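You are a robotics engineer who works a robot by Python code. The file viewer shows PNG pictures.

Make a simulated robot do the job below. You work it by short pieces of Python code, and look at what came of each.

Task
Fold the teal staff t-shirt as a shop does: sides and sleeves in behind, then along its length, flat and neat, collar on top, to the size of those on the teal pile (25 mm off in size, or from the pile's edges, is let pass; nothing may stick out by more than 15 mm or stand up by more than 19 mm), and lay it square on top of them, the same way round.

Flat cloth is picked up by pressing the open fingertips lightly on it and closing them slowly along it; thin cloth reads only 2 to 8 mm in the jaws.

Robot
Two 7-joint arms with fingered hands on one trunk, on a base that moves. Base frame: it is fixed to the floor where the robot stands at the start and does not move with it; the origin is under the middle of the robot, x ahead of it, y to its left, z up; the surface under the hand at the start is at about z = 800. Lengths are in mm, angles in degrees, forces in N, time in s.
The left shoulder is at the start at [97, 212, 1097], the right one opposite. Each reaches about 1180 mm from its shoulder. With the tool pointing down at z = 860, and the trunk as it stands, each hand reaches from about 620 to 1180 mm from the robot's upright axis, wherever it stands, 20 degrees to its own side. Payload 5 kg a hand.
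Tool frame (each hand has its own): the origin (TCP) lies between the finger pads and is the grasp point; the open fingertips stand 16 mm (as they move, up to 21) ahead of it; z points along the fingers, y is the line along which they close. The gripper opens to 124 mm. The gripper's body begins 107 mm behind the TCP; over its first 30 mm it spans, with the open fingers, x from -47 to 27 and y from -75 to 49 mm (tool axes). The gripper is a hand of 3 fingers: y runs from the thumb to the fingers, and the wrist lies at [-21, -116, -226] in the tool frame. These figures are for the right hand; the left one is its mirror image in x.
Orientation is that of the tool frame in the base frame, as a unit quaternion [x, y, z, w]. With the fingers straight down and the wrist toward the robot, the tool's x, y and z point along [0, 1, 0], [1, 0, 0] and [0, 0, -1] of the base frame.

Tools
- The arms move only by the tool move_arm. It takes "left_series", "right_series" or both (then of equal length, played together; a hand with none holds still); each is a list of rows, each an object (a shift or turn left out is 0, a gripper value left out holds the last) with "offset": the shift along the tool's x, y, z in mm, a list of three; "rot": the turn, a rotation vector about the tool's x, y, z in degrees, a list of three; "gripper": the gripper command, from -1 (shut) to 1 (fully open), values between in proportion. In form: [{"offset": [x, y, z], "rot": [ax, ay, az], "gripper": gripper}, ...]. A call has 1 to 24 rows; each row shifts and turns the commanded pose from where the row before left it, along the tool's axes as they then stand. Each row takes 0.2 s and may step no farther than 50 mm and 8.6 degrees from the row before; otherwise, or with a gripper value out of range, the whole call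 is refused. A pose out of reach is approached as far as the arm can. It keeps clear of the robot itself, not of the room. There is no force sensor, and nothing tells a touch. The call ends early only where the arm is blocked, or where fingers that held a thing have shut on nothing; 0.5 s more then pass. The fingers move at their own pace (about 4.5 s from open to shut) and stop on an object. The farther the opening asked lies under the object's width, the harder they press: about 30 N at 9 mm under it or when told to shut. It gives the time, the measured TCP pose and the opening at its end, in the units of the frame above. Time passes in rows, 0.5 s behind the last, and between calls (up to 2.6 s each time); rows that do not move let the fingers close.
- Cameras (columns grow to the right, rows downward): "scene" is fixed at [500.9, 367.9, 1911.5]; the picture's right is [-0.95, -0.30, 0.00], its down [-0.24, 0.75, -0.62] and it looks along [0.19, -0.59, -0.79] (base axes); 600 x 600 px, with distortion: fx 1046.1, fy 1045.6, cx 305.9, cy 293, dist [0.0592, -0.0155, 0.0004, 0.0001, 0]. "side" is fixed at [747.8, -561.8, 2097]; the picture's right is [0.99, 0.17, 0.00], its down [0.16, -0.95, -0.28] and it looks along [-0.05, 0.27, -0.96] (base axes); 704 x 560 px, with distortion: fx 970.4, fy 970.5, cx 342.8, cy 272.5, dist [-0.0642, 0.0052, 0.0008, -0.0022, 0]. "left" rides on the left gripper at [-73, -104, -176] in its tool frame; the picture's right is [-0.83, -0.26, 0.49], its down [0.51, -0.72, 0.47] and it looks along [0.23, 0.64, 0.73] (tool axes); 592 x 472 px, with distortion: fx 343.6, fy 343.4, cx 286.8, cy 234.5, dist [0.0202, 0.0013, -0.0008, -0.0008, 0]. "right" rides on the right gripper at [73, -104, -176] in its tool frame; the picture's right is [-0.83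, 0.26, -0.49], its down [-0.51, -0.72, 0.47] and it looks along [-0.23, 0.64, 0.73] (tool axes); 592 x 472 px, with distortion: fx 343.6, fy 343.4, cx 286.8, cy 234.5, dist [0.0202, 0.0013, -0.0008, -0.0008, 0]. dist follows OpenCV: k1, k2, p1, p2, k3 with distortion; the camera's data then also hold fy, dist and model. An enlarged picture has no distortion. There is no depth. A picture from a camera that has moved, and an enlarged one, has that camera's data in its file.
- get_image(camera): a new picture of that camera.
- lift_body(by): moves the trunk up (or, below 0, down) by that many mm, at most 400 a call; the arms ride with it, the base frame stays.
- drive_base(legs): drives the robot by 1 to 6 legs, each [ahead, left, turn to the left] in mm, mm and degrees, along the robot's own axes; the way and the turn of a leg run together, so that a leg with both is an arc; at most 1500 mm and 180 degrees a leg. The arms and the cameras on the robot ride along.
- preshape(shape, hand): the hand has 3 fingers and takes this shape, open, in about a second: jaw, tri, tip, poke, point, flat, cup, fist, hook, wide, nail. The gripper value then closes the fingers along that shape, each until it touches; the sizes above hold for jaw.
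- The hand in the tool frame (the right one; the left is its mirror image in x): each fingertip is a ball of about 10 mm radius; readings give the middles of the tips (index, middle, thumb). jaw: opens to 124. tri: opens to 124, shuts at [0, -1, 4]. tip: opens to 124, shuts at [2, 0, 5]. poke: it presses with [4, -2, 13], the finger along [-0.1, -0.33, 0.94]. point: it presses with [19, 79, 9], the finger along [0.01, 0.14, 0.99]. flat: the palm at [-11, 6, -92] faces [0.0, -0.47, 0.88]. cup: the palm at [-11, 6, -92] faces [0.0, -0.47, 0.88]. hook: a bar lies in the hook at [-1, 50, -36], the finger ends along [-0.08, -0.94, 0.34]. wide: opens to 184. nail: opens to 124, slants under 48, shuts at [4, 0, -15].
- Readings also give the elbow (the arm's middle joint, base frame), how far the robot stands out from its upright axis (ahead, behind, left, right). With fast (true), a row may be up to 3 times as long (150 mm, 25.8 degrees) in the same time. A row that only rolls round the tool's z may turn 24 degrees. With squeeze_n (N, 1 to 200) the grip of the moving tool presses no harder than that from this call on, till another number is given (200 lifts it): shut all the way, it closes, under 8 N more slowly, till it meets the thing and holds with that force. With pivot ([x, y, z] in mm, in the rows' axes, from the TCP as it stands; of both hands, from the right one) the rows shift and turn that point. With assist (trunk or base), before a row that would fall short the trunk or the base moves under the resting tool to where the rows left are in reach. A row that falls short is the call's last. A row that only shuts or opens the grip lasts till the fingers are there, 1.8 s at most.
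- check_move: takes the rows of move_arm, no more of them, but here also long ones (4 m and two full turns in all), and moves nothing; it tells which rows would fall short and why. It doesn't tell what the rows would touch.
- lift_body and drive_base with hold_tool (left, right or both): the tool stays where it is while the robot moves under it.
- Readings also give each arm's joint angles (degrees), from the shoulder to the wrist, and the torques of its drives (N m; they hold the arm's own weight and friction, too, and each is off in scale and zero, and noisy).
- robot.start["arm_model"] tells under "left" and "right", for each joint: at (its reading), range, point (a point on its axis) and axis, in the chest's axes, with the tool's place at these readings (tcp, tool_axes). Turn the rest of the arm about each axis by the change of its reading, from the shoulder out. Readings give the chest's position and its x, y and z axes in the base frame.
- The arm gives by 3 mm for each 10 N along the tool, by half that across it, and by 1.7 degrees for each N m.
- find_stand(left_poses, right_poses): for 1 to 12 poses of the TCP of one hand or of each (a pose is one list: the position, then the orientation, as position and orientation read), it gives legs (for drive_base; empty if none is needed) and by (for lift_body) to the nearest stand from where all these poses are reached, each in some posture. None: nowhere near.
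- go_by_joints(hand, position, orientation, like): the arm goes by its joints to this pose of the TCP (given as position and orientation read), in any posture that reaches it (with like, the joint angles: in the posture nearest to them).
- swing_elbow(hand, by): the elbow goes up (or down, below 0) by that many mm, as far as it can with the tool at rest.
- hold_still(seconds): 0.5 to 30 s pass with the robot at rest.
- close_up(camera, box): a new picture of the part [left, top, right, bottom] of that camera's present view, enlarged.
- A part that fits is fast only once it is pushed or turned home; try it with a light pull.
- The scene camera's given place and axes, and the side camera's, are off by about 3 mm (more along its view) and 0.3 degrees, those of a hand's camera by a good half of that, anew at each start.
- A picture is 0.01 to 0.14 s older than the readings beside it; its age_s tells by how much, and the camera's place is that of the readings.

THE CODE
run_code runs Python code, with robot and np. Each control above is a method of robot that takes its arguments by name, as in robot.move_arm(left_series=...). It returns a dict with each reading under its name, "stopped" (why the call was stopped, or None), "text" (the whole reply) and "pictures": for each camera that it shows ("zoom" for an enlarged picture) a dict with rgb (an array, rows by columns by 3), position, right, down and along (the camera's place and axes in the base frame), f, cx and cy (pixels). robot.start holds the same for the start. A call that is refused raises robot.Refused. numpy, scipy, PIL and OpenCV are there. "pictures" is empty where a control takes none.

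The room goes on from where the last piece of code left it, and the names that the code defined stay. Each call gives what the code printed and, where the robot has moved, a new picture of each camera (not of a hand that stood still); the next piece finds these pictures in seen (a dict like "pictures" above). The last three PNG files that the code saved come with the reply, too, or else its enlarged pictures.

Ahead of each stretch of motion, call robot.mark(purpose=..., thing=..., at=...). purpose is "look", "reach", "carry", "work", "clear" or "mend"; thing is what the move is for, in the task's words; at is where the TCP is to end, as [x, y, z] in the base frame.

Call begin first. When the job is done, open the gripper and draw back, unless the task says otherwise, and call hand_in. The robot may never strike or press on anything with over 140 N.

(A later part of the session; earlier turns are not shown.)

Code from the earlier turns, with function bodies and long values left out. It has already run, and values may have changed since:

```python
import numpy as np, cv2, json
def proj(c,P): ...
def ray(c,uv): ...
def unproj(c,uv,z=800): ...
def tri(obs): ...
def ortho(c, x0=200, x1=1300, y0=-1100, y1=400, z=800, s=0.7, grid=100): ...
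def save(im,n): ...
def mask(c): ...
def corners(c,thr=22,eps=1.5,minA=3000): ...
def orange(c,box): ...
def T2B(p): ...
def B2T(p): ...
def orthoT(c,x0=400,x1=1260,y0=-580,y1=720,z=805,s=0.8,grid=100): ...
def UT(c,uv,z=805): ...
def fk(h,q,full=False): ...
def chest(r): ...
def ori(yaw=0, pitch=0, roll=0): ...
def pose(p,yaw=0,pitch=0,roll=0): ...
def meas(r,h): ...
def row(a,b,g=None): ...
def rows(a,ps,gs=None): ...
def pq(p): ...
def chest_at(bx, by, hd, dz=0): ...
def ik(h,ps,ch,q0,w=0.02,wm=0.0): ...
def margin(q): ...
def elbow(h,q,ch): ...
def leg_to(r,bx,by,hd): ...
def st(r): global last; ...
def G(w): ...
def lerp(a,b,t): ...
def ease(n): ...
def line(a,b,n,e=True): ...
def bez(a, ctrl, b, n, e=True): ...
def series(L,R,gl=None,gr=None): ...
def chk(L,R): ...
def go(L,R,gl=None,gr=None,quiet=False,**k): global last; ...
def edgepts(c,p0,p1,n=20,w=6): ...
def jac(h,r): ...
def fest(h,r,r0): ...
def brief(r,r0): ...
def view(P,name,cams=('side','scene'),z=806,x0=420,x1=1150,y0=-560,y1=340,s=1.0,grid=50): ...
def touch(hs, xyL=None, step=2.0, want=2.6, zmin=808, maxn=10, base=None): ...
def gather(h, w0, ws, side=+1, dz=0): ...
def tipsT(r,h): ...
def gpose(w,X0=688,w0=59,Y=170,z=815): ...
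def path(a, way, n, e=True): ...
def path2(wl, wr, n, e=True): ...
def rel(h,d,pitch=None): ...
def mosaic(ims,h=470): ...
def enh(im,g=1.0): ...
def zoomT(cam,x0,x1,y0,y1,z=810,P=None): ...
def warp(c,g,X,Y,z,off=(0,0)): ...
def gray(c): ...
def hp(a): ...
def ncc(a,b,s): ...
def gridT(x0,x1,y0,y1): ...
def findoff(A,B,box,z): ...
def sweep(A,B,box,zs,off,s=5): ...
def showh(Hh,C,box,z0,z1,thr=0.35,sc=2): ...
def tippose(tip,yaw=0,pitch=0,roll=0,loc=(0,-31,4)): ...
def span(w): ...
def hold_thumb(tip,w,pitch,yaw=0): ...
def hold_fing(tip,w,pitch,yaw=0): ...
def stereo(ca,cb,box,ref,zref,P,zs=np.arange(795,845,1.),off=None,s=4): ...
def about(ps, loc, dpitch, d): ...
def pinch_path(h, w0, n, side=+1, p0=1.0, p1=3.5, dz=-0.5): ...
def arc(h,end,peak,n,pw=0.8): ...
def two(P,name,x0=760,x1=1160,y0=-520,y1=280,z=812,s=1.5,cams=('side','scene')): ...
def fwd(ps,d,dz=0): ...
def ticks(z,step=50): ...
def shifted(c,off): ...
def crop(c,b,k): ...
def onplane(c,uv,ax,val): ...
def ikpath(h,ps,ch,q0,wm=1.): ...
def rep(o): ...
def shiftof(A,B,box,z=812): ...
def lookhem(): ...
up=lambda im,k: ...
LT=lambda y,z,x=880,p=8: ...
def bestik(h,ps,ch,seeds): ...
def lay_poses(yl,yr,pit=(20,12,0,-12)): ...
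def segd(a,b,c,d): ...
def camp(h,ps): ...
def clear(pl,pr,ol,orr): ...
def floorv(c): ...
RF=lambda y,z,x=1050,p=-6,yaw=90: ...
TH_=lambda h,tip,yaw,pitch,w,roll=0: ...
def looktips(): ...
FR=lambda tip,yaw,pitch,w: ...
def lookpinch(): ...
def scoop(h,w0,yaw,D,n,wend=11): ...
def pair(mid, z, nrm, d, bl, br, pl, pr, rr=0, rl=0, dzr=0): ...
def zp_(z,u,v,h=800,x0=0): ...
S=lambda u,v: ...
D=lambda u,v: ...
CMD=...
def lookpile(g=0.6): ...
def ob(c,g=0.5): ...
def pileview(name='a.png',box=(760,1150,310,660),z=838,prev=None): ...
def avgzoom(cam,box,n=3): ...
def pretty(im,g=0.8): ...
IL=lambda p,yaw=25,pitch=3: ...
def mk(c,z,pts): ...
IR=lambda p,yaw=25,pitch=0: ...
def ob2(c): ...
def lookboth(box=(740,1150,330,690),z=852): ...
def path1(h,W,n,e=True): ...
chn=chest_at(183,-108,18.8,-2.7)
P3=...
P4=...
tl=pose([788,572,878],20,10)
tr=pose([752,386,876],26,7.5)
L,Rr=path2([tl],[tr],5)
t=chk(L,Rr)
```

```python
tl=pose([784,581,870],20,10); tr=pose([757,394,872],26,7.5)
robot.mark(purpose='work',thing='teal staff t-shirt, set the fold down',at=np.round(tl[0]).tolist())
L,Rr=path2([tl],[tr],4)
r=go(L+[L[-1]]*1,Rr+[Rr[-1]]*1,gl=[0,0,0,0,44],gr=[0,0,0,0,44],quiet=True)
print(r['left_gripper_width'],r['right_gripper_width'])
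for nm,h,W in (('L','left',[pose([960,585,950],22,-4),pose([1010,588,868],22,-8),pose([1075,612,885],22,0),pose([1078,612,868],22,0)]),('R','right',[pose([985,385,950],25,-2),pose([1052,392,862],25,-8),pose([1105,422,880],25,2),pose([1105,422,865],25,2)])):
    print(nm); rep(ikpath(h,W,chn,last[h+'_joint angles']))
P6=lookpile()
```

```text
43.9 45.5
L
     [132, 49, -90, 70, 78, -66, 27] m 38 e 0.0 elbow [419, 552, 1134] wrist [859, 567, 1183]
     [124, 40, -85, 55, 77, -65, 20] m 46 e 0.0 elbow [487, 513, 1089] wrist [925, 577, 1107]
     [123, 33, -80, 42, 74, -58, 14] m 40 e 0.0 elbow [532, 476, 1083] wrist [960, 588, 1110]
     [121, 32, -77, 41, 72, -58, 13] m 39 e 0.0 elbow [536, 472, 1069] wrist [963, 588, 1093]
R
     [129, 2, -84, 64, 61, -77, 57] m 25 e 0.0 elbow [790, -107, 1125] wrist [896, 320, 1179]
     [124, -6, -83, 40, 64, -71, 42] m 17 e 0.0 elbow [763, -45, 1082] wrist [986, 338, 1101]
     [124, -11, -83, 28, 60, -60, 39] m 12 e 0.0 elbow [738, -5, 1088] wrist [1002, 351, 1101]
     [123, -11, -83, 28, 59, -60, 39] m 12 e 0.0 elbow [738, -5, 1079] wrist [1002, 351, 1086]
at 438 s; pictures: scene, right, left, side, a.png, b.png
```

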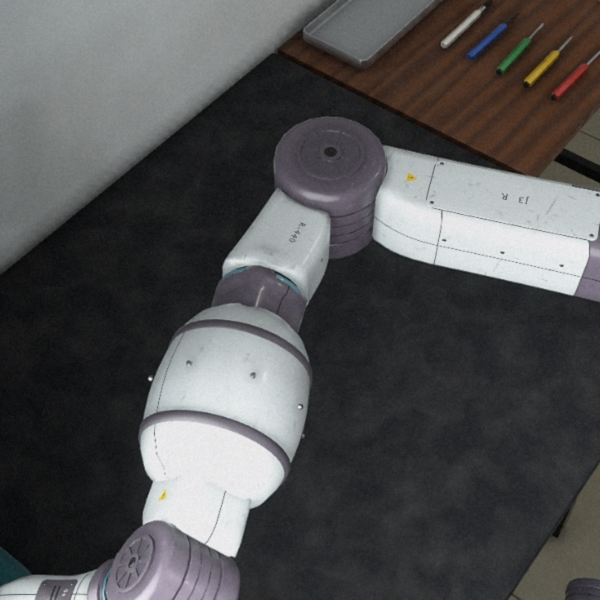

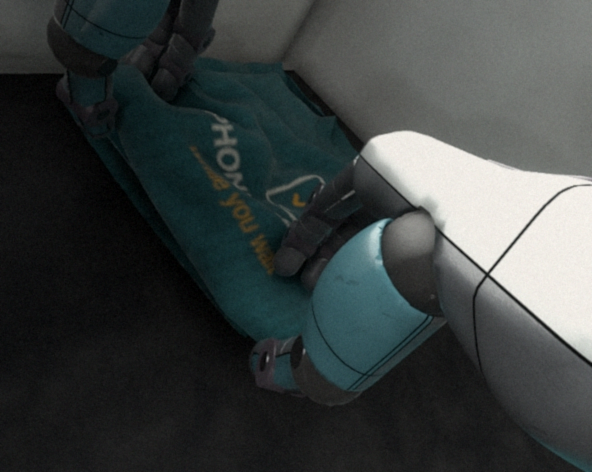

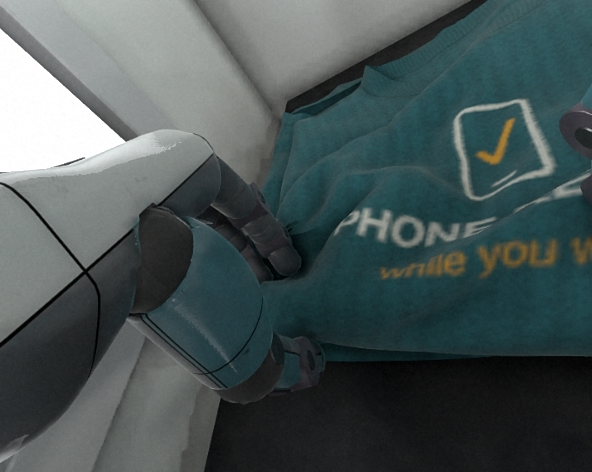

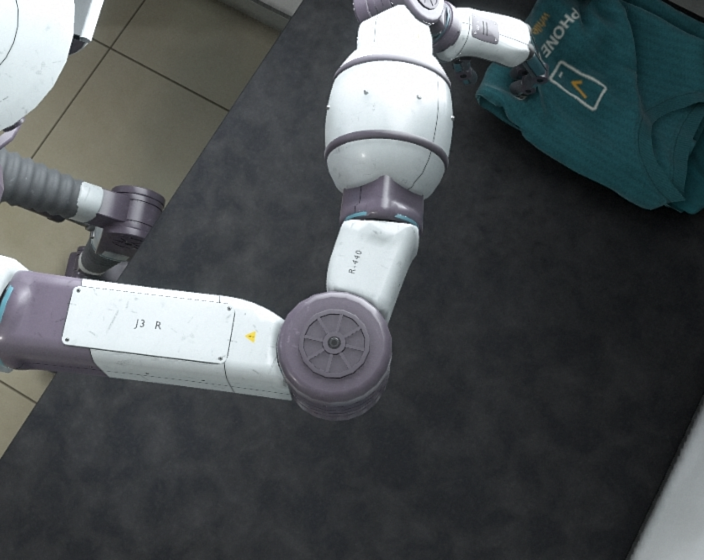

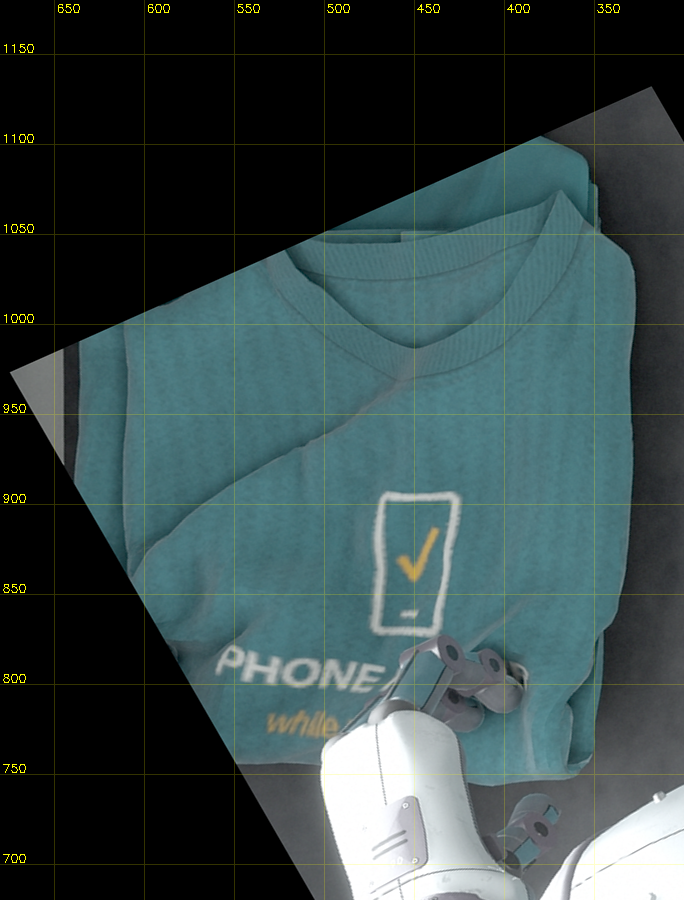

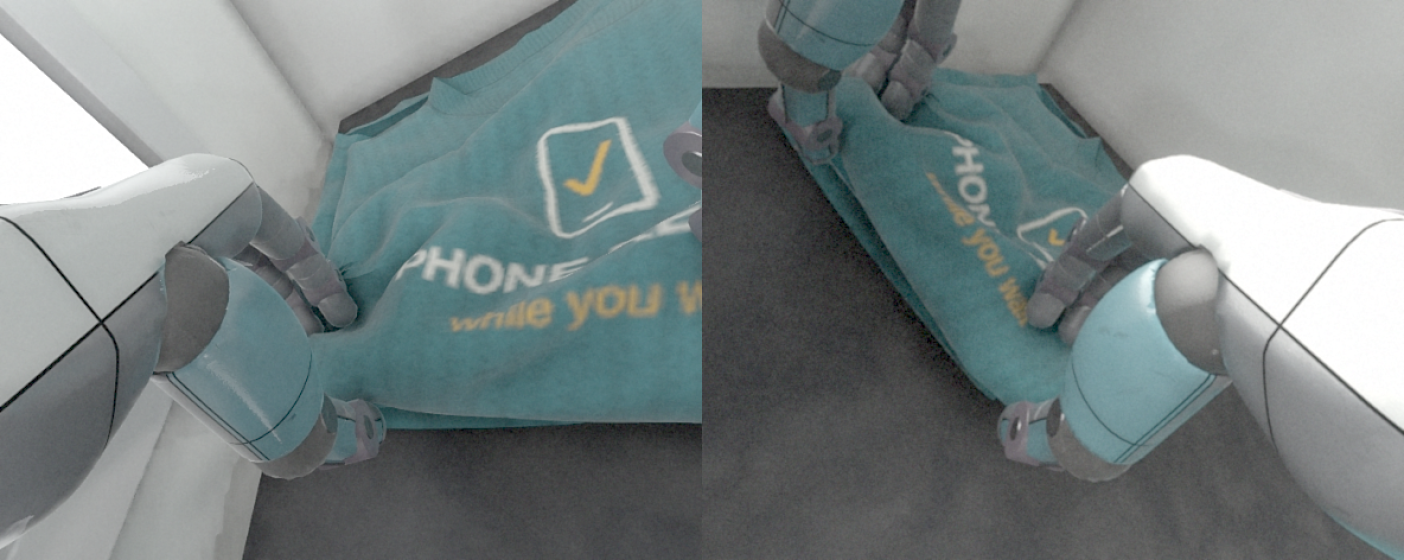

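```python
tl=pose([985,580,935],22,-4); tr=pose([1020,385,935],25,-4)
robot.mark(purpose='reach',thing='teal staff t-shirt, both shoulders',at=np.round(tl[0]).tolist())
L,Rr=path2([pose([786,581,915],20,8),pose([860,578,950],21,2),tl],[pose([760,394,917],26,7),pose([860,388,950],26,2),tr],14)
t=chk(L,Rr)
if 'every row' in t:
    r=go(L,Rr)
    P7=lookpile()
    save(np.hstack([orthoT(dict(P7[c],rgb=pretty(P7[c]['rgb'])),880,1150,290,690,856,2.2,25) for c in ('left','right')]),'c.png')
    print([np.round(B2T(np.array(P7[c]['position']))) for c in ('left','right')])
```

```text
every row is in reach
left fingertips at the last pose, as now bent (base frame): [[1156.0, 197.0, 928.0], [1155.0, 221.0, 928.0], [1091.0, 203.0, 934.0]]
right fingertips at the last pose, as now bent (base frame): [[1121.0, 19.0, 927.0], [1123.0, -4.0, 927.0], [1058.0, 6.0, 934.0]]
t 441.4 stopped None base [183.0, -108.0] 18.8 chest z 1106.2
  left [983.8, 578.8, 935.8] ypr [22.0, 3.9, 0.1] w 43.9 q [138.0, 46.0, -103.0, 67.0, 85.0, -60.0, 28.0]
     tips [[-7.6, 32.3, 5.3], [15.7, 32.0, 5.2], [0.5, -32.8, 4.2]] tq [40.94, -4.51, 19.68, -5.24, 0.23, 1.75, -0.22]
  right [1019.8, 385.2, 933.9] ypr [25.1, 4.1, 0.0] w 45.3 q [129.0, 0.0, -85.0, 56.0, 64.0, -75.0, 52.0]
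     tips [[7.6, 30.9, 4.9], [-15.1, 32.1, 5.2], [0.0, -33.5, 3.5]] tq [58.5, 1.54, 9.44, 0.43, -1.39, 0.84, 0.4]
  lag {'left': [-1.2, -1.2, 0.8], 'right': [-0.2, 0.2, -1.1]}
[array([ 925.,  477., 1119.]), array([ 906.,  412., 1118.])]
at 441 s; pictures: scene, right, left, side, a.png, b.png, c.png
```

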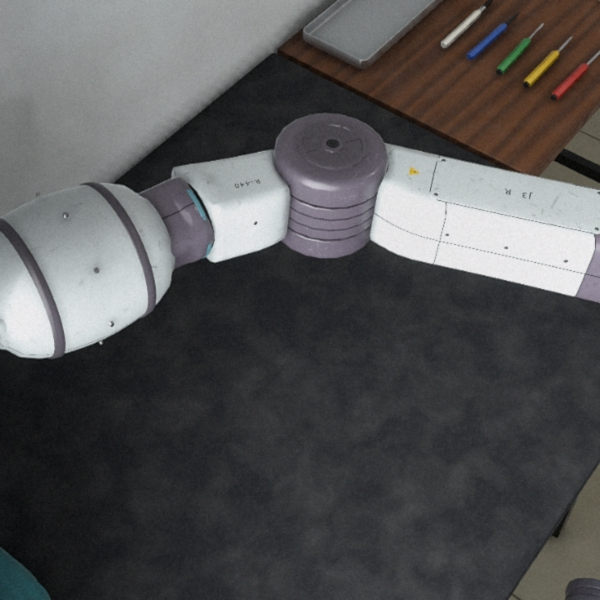

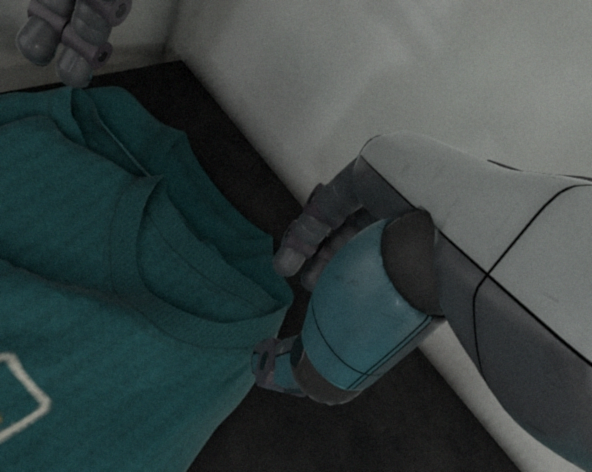

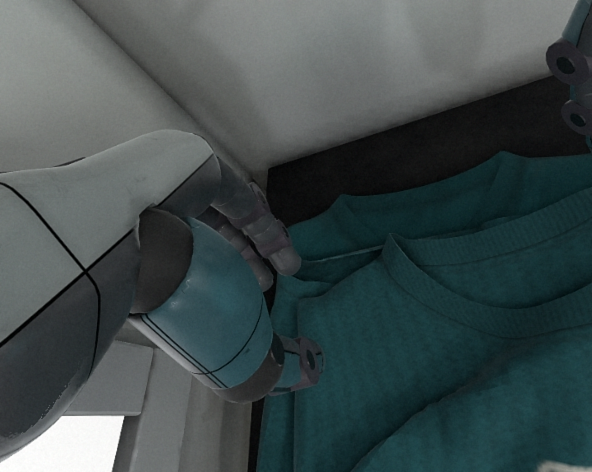

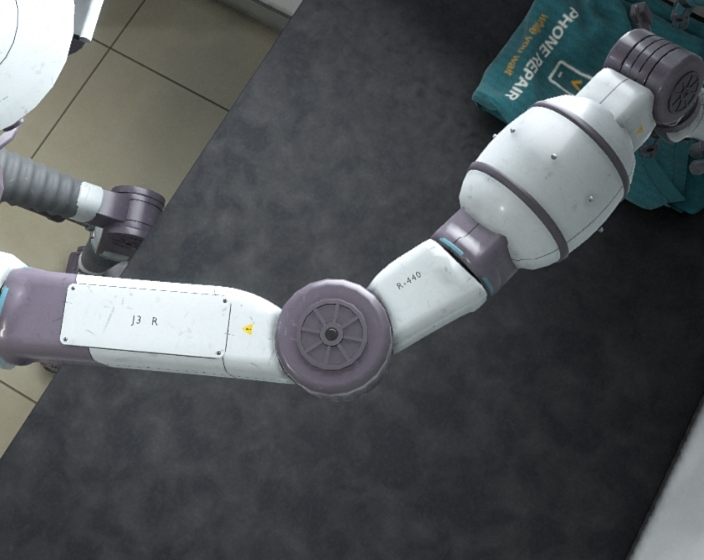

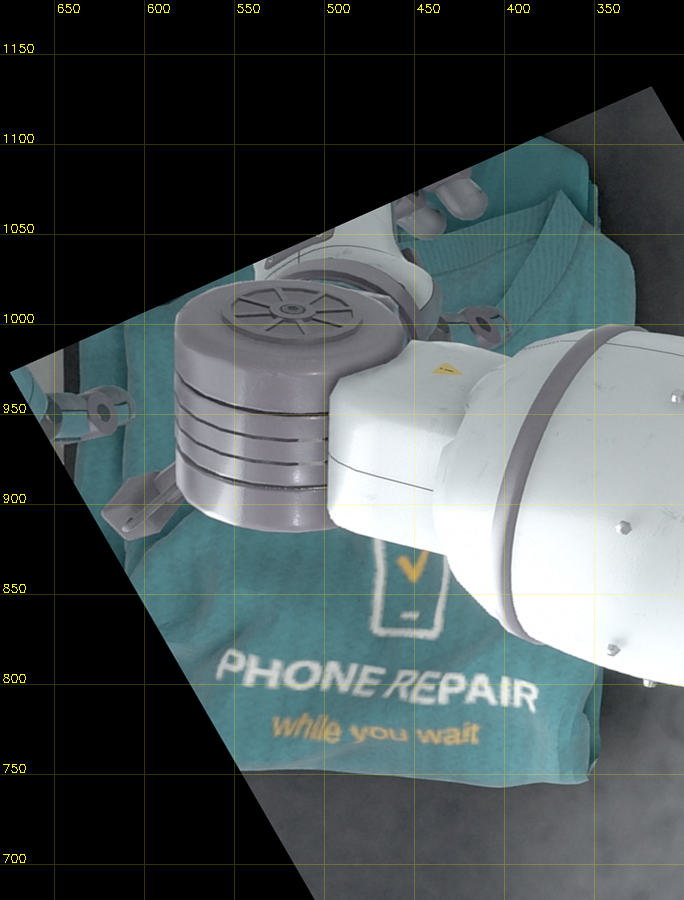

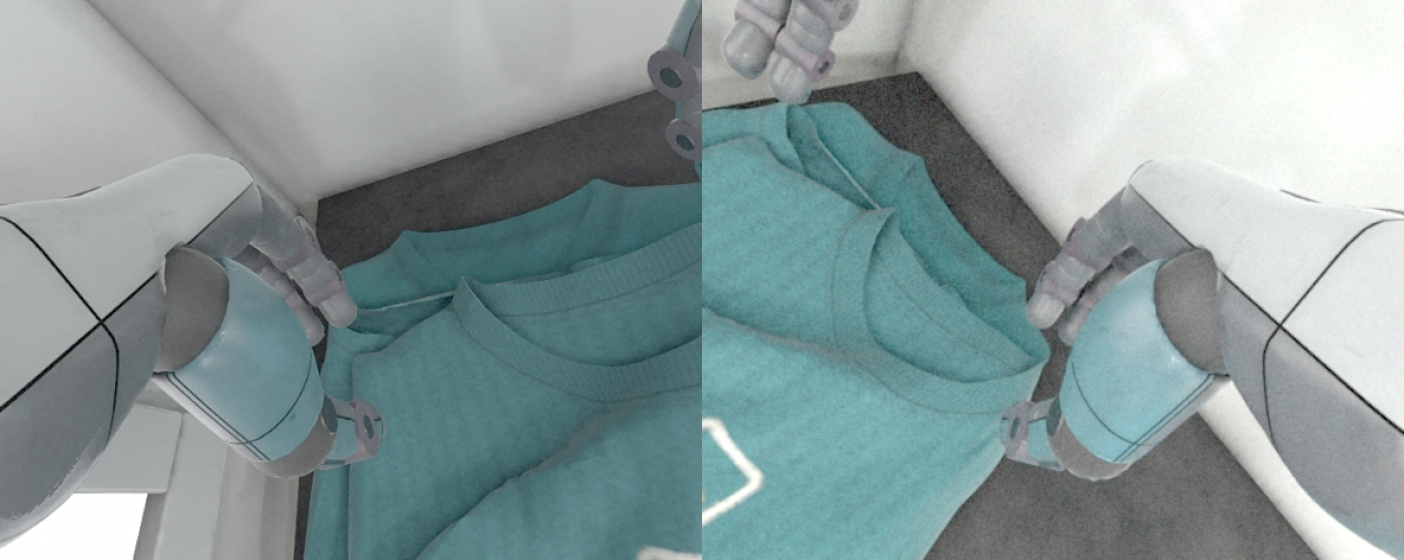

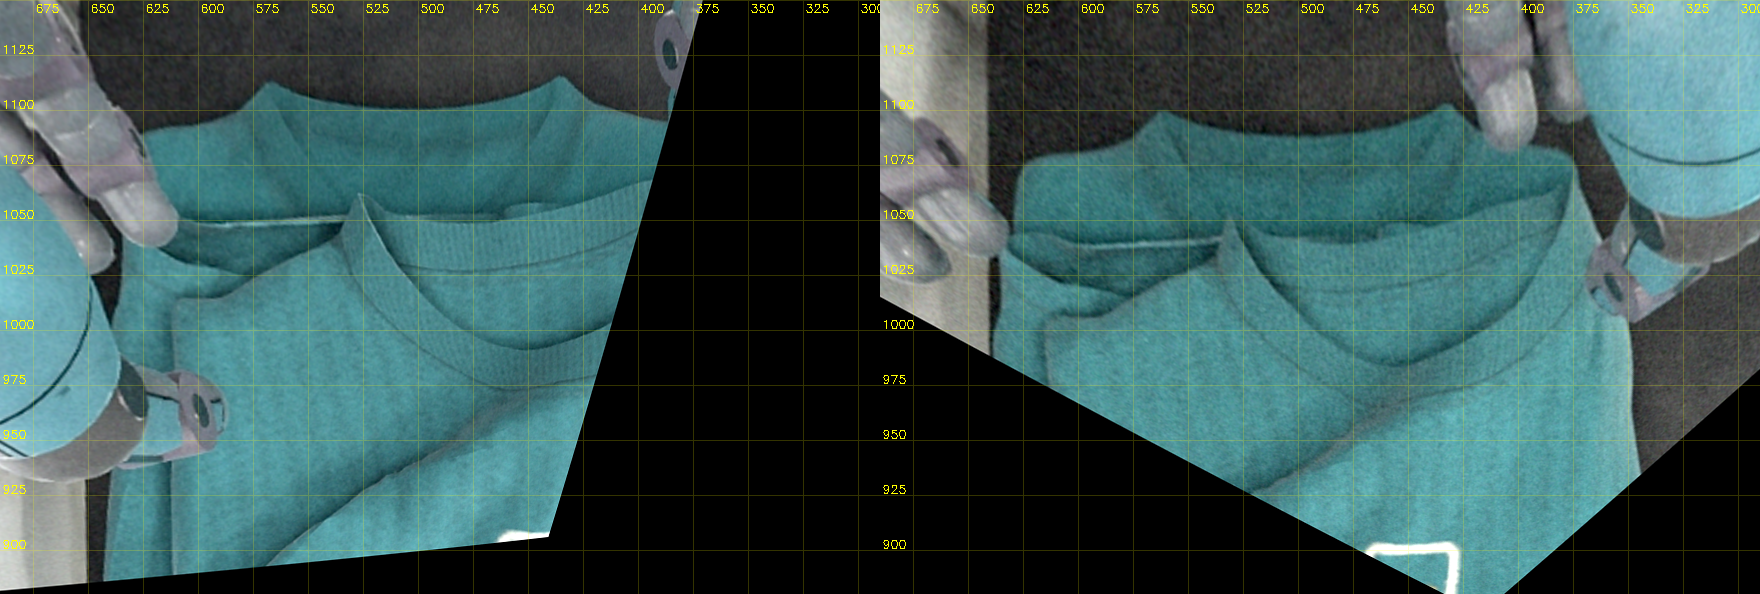

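```python
ZL=avgzoom('left',[230,120,592,472]); ZR=avgzoom('right',[0,40,330,400])
save(mosaic([pretty(ZL['rgb']),pretty(ZR['rgb'])],800),'a.png')
off,sc=findoff(ZL,ZR,(1062,1112,440,590),843); print(off,sc)
box=(920,1130,380,650)
H,C=sweep(ZL,ZR,box,np.arange(830,900,1.),off,s=5)
save(showh(H,C,box,835,890,0.3,3),'b.png')
```

```text
(np.float64(-11.196928292512894), np.float64(-0.9075556844472885)) 0.7286314368247986
at 441 s; pictures: a.png, b.png
```

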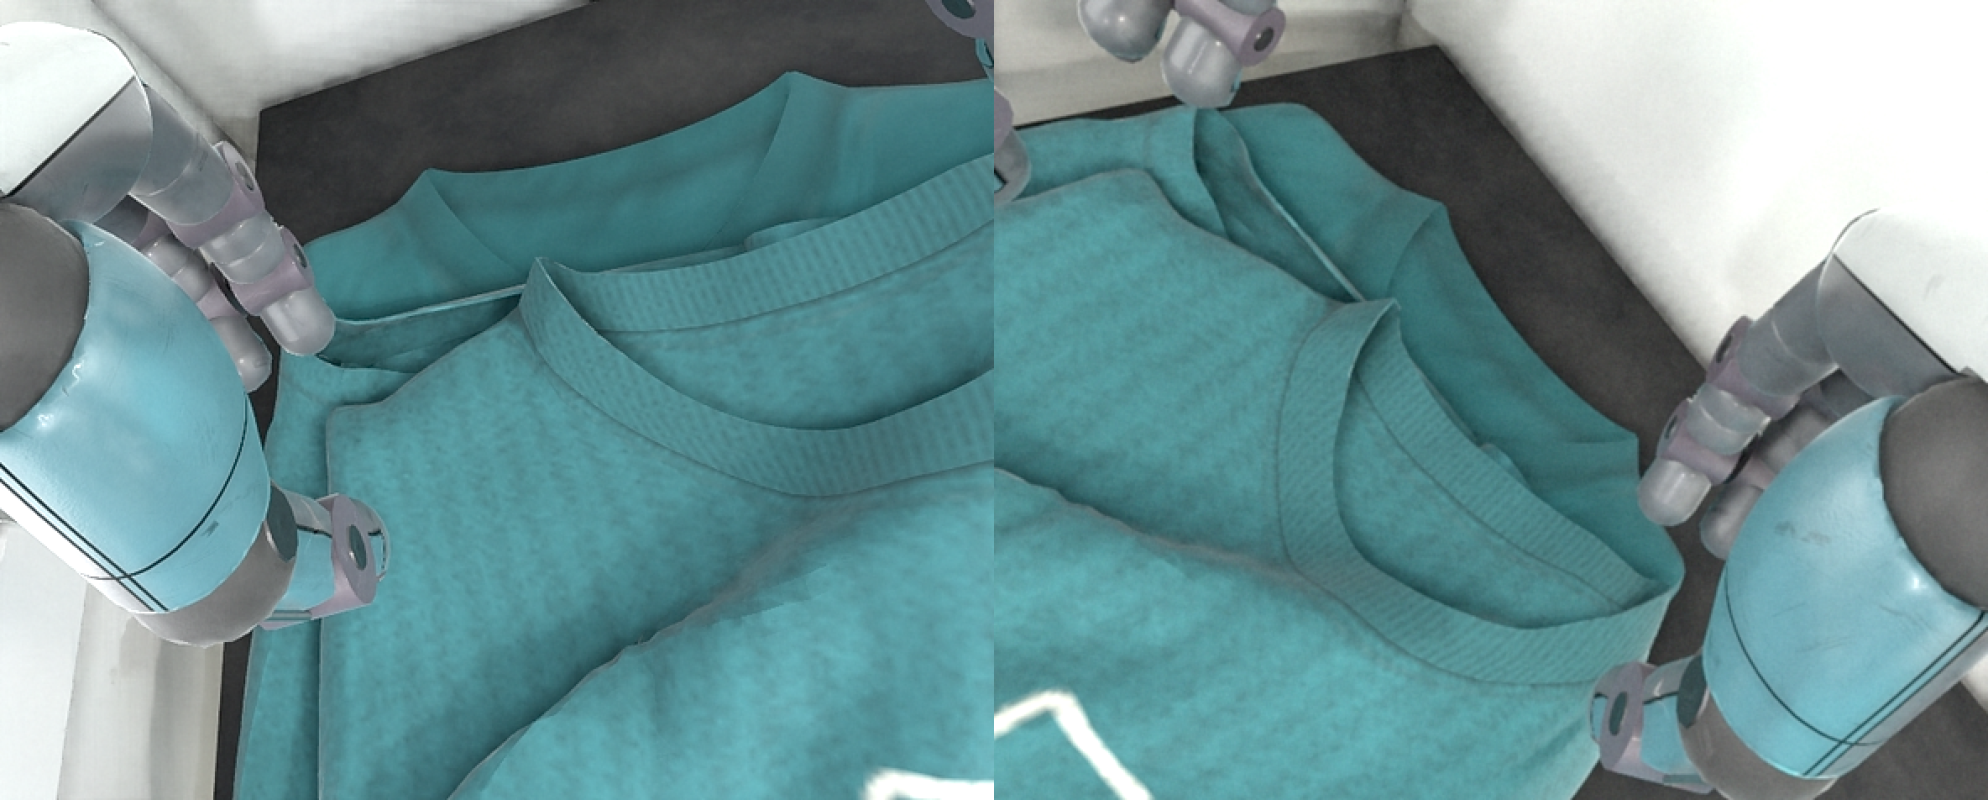

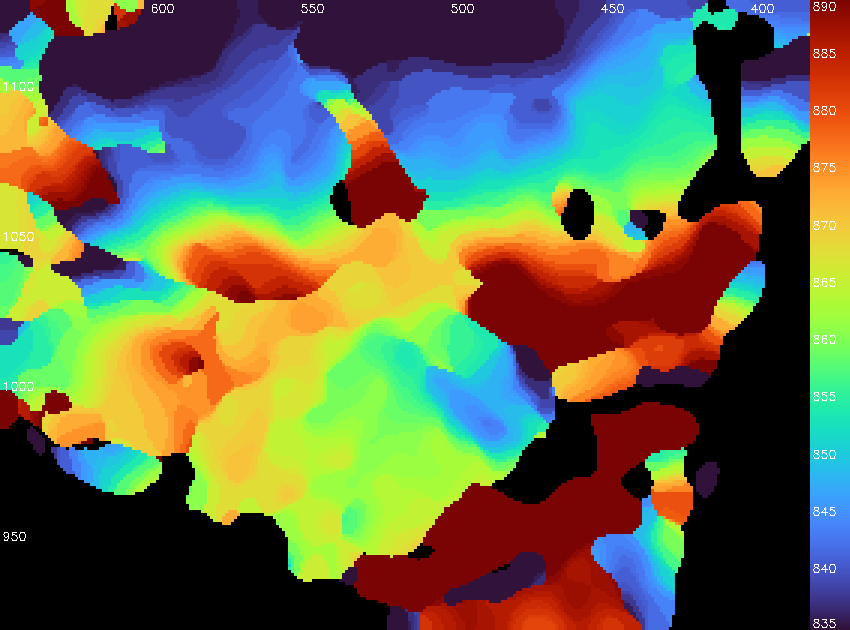

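```python
tl=TH_('left',(972,566,877),22,-4,44); tr=TH_('right',(1010,385,872),19,-8,44)
robot.mark(purpose='reach',thing='teal staff t-shirt, both shoulders',at=np.round(tl[0]).tolist())
L,Rr=path2([TH_('left',(971,566,900),22,-4,44),tl],[TH_('right',(1009,384,897),20,-7,44),tr],7)
t=chk(L,Rr)
if 'every row' in t:
    r=go(L,Rr); rfree=r
    print(tipsT(last,'left'));print(tipsT(last,'right'))
    ZL=avgzoom('left',[200,180,460,440]); ZR=avgzoom('right',[130,180,390,440])
    save(mosaic([pretty(ZL['rgb']),pretty(ZR['rgb'])],700),'a.png')
```

```text
every row is in reach
left fingertips at the last pose, as now bent (base frame): [[1172.0, 189.0, 872.0], [1171.0, 213.0, 872.0], [1107.0, 195.0, 878.0]]
right fingertips at the last pose, as now bent (base frame): [[1144.0, 19.0, 861.0], [1144.0, -4.0, 861.0], [1081.0, 12.0, 872.0]]
t 443.4 stopped None base [183.0, -108.0] 18.8 chest z 1106.1
  left [1002.0, 577.4, 878.9] ypr [22.0, 3.9, 0.1] w 43.9 q [134.0, 44.0, -104.0, 64.0, 84.0, -55.0, 28.0]
     tips [[-7.6, 32.3, 5.3], [15.7, 32.0, 5.2], [0.5, -32.8, 4.2]] tq [42.73, -2.78, 19.58, -5.87, 0.12, 1.61, -0.31]
  right [1041.6, 395.2, 870.2] ypr [19.1, 7.7, -0.2] w 45.3 q [126.0, -5.0, -87.0, 44.0, 65.0, -73.0, 52.0]
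     tips [[7.6, 30.9, 4.9], [-15.1, 32.1, 5.2], [0.0, -33.5, 3.5]] tq [60.93, 0.35, 7.16, 2.43, -1.0, 0.61, 0.48]
  lag {'left': [-0.4, -0.9, 0.2], 'right': [0.7, -0.5, -1.2]}
[[1034.3  582.3  871.4]
 [1025.4  603.8  871.6]
 [ 971.2  565.5  876.9]]
[[1067.4  412.2  861.2]
 [1076.   391.1  860.8]
 [1009.8  384.1  871.2]]
at 443 s; pictures: scene, right, left, side, a.png
```

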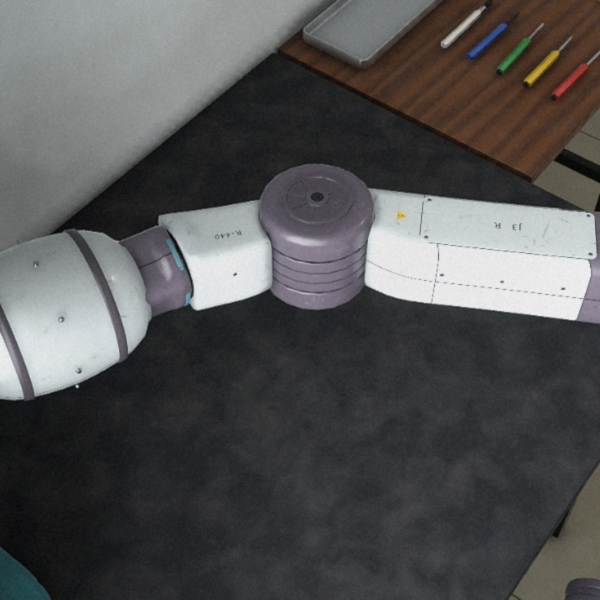

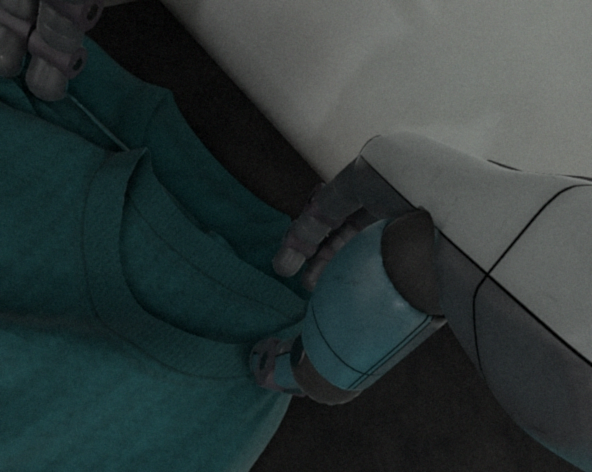

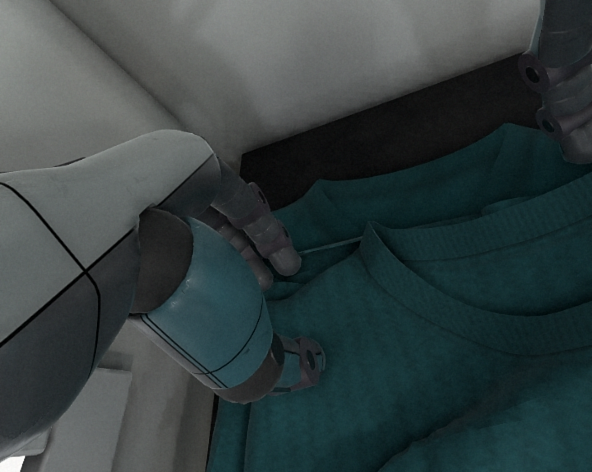

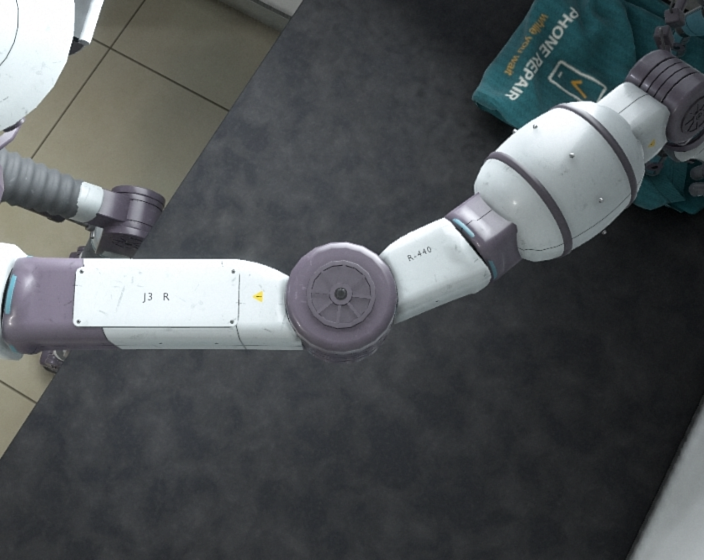

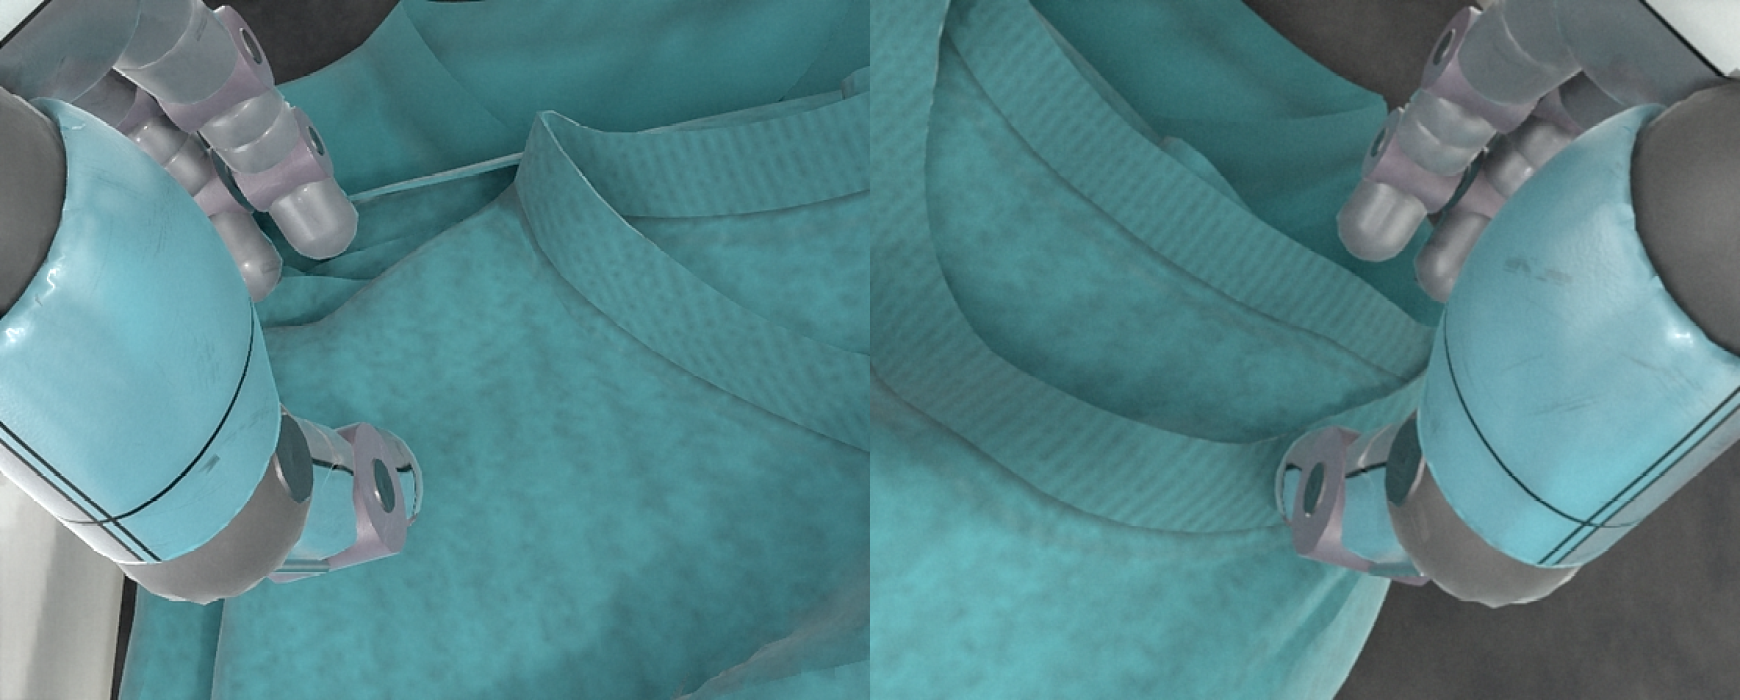

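```python
r=go([TH_('left',(969,565,871),22,-3,44)],[TH_('right',(1009,385,866),19,-8,44)],quiet=True)
print({h:round(meas(r,h)[0][2]-CMD[h][0][2],1) for h in CMD})
print(tipsT(last,'left'));print(tipsT(last,'right'))
touch(['right'],step=2.0,want=1.5,zmin=862,base={'right':-1.0},maxn=3)
print(tipsT(last,'left'));print(tipsT(last,'right'))
print([np.round(fest(h,last,rfree),1) for h in ('left','right')])
ZL=avgzoom('left',[200,180,460,440]); ZR=avgzoom('right',[130,180,390,440])
save(mosaic([pretty(ZL['rgb']),pretty(ZR['rgb'])],700),'a.png')
ZR=avgzoom('right',[0,0,160,160]); save(pretty(ZR['rgb']),'b.png')
```

```text
{'left': np.float64(0.8), 'right': np.float64(-0.8)}
[[1031.7  580.7  867.2]
 [1022.7  602.2  867.3]
 [ 968.4  563.9  871.5]]
[[1065.9  412.3  855.3]
 [1074.5  391.2  854.9]
 [1008.4  384.2  865.9]]
{'right': (np.float64(863.4), np.float64(862.9), np.float64(0.1))}
{'right': (np.float64(861.4), np.float64(861.0), np.float64(-0.0))}
[[1031.5  580.7  867. ]
 [1022.5  602.2  867.1]
 [ 968.3  563.9  871.6]]
[[1066.2  412.2  851.8]
 [1074.7  391.1  851.3]
 [1008.6  384.1  862.3]]
[array([ 1. , -0.2,  0.3]), array([ 0. , -0.1,  1.6])]
at 445 s; pictures: scene, right, left, side, a.png, b.png
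```

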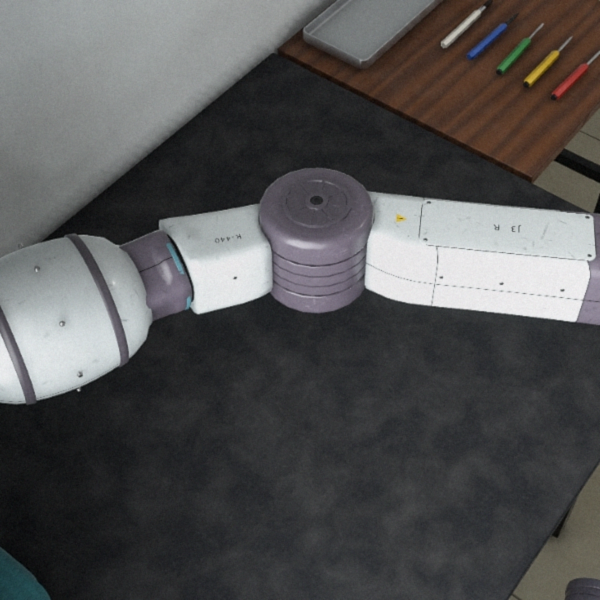

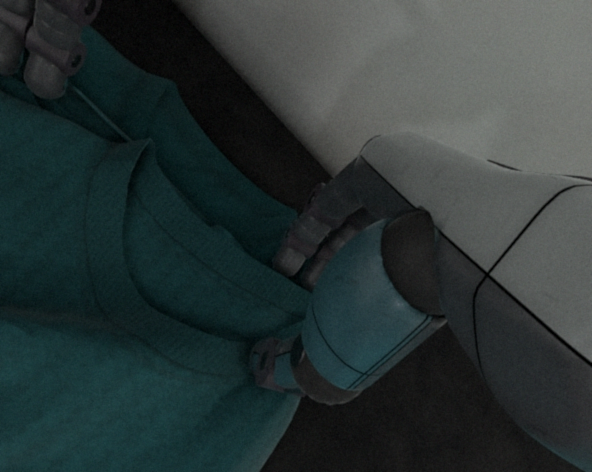

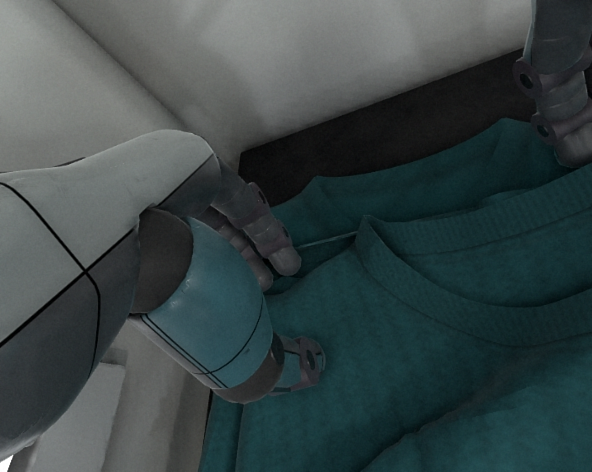

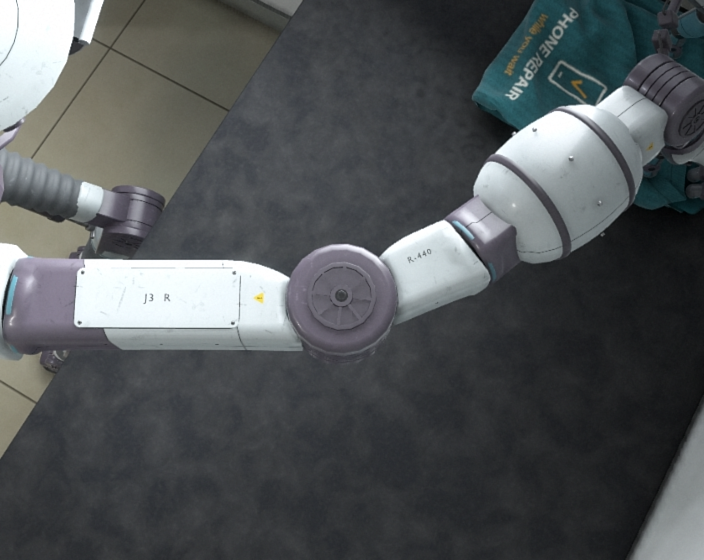

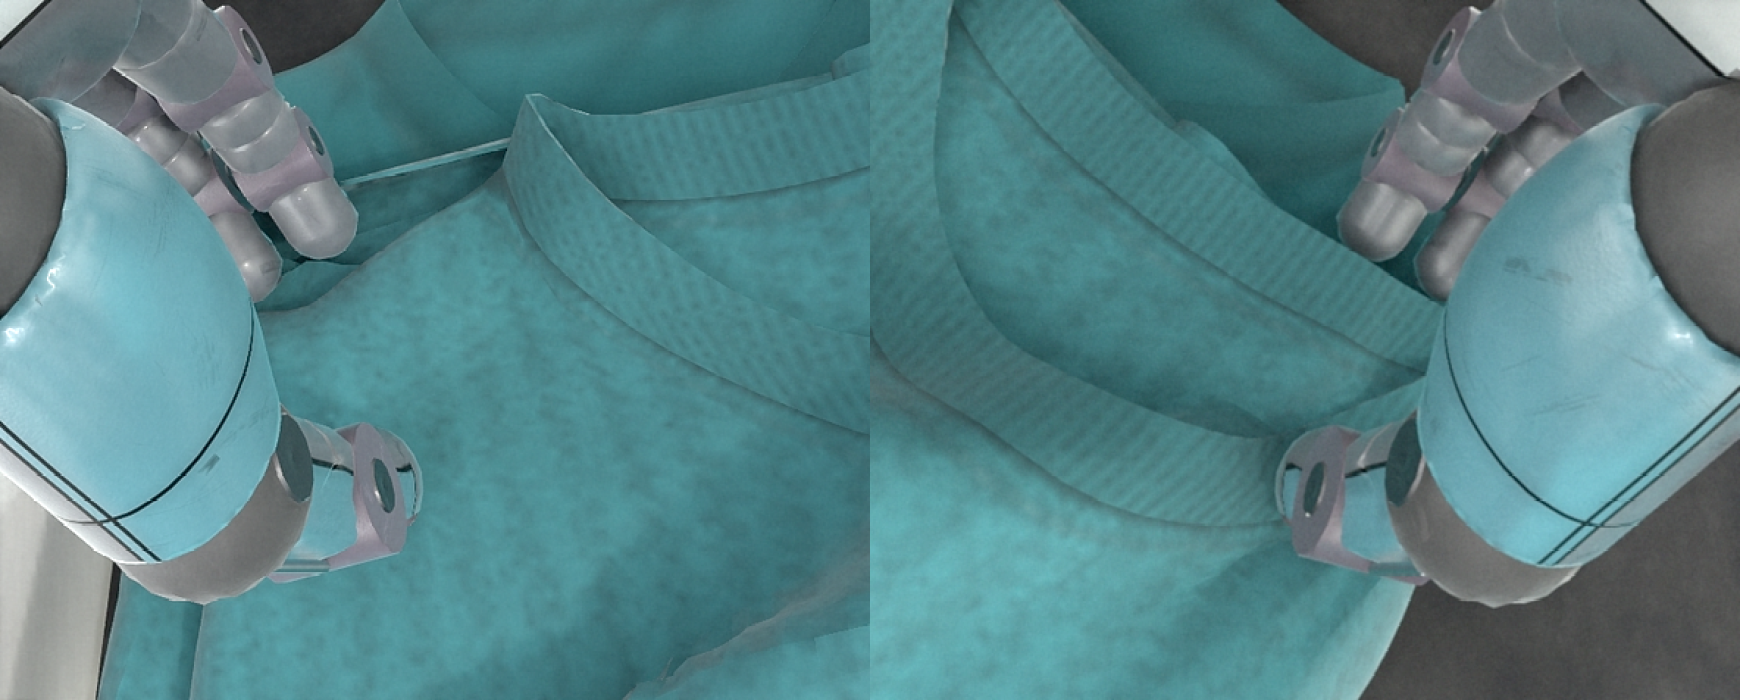

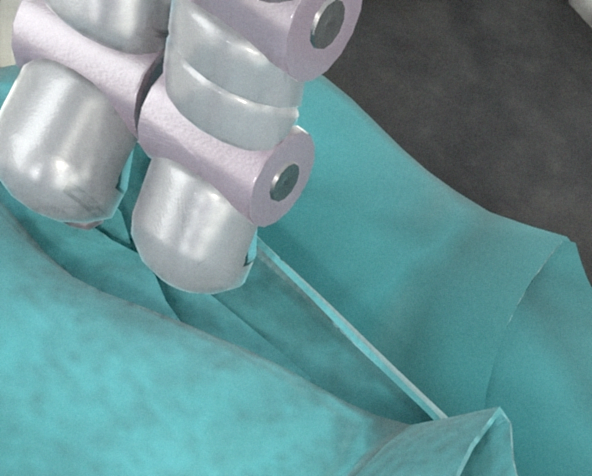

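```python
r=go([TH_('left',(969,565,865.5),22,-1,44)],[TH_('right',(1009,385,859.5),19,-5.5,44)],quiet=True)
print({h:round(meas(r,h)[0][2]-CMD[h][0][2],1) for h in CMD})
print(tipsT(last,'left'));print(tipsT(last,'right'))
print([np.round(fest(h,last,rfree),1) for h in ('left','right')])
ZL=avgzoom('left',[200,180,460,440]); ZR=avgzoom('right',[130,180,390,440])
save(mosaic([pretty(ZL['rgb']),pretty(ZR['rgb'])],700),'a.png')
ZR=avgzoom('right',[0,0,160,160]); save(pretty(ZR['rgb']),'b.png')
```

```text
{'left': np.float64(0.5), 'right': np.float64(-0.8)}
[[1031.7  581.3  863.5]
 [1022.7  602.8  863.6]
 [ 968.3  564.4  865.8]]
[[1066.7  412.2  851.7]
 [1075.2  391.2  851.3]
 [1009.4  384.4  858.8]]
[array([-1.4, -1. ,  1. ]), array([-1.5, -0.1,  3. ])]
at 446 s; pictures: scene, left, side, a.png, b.png
```

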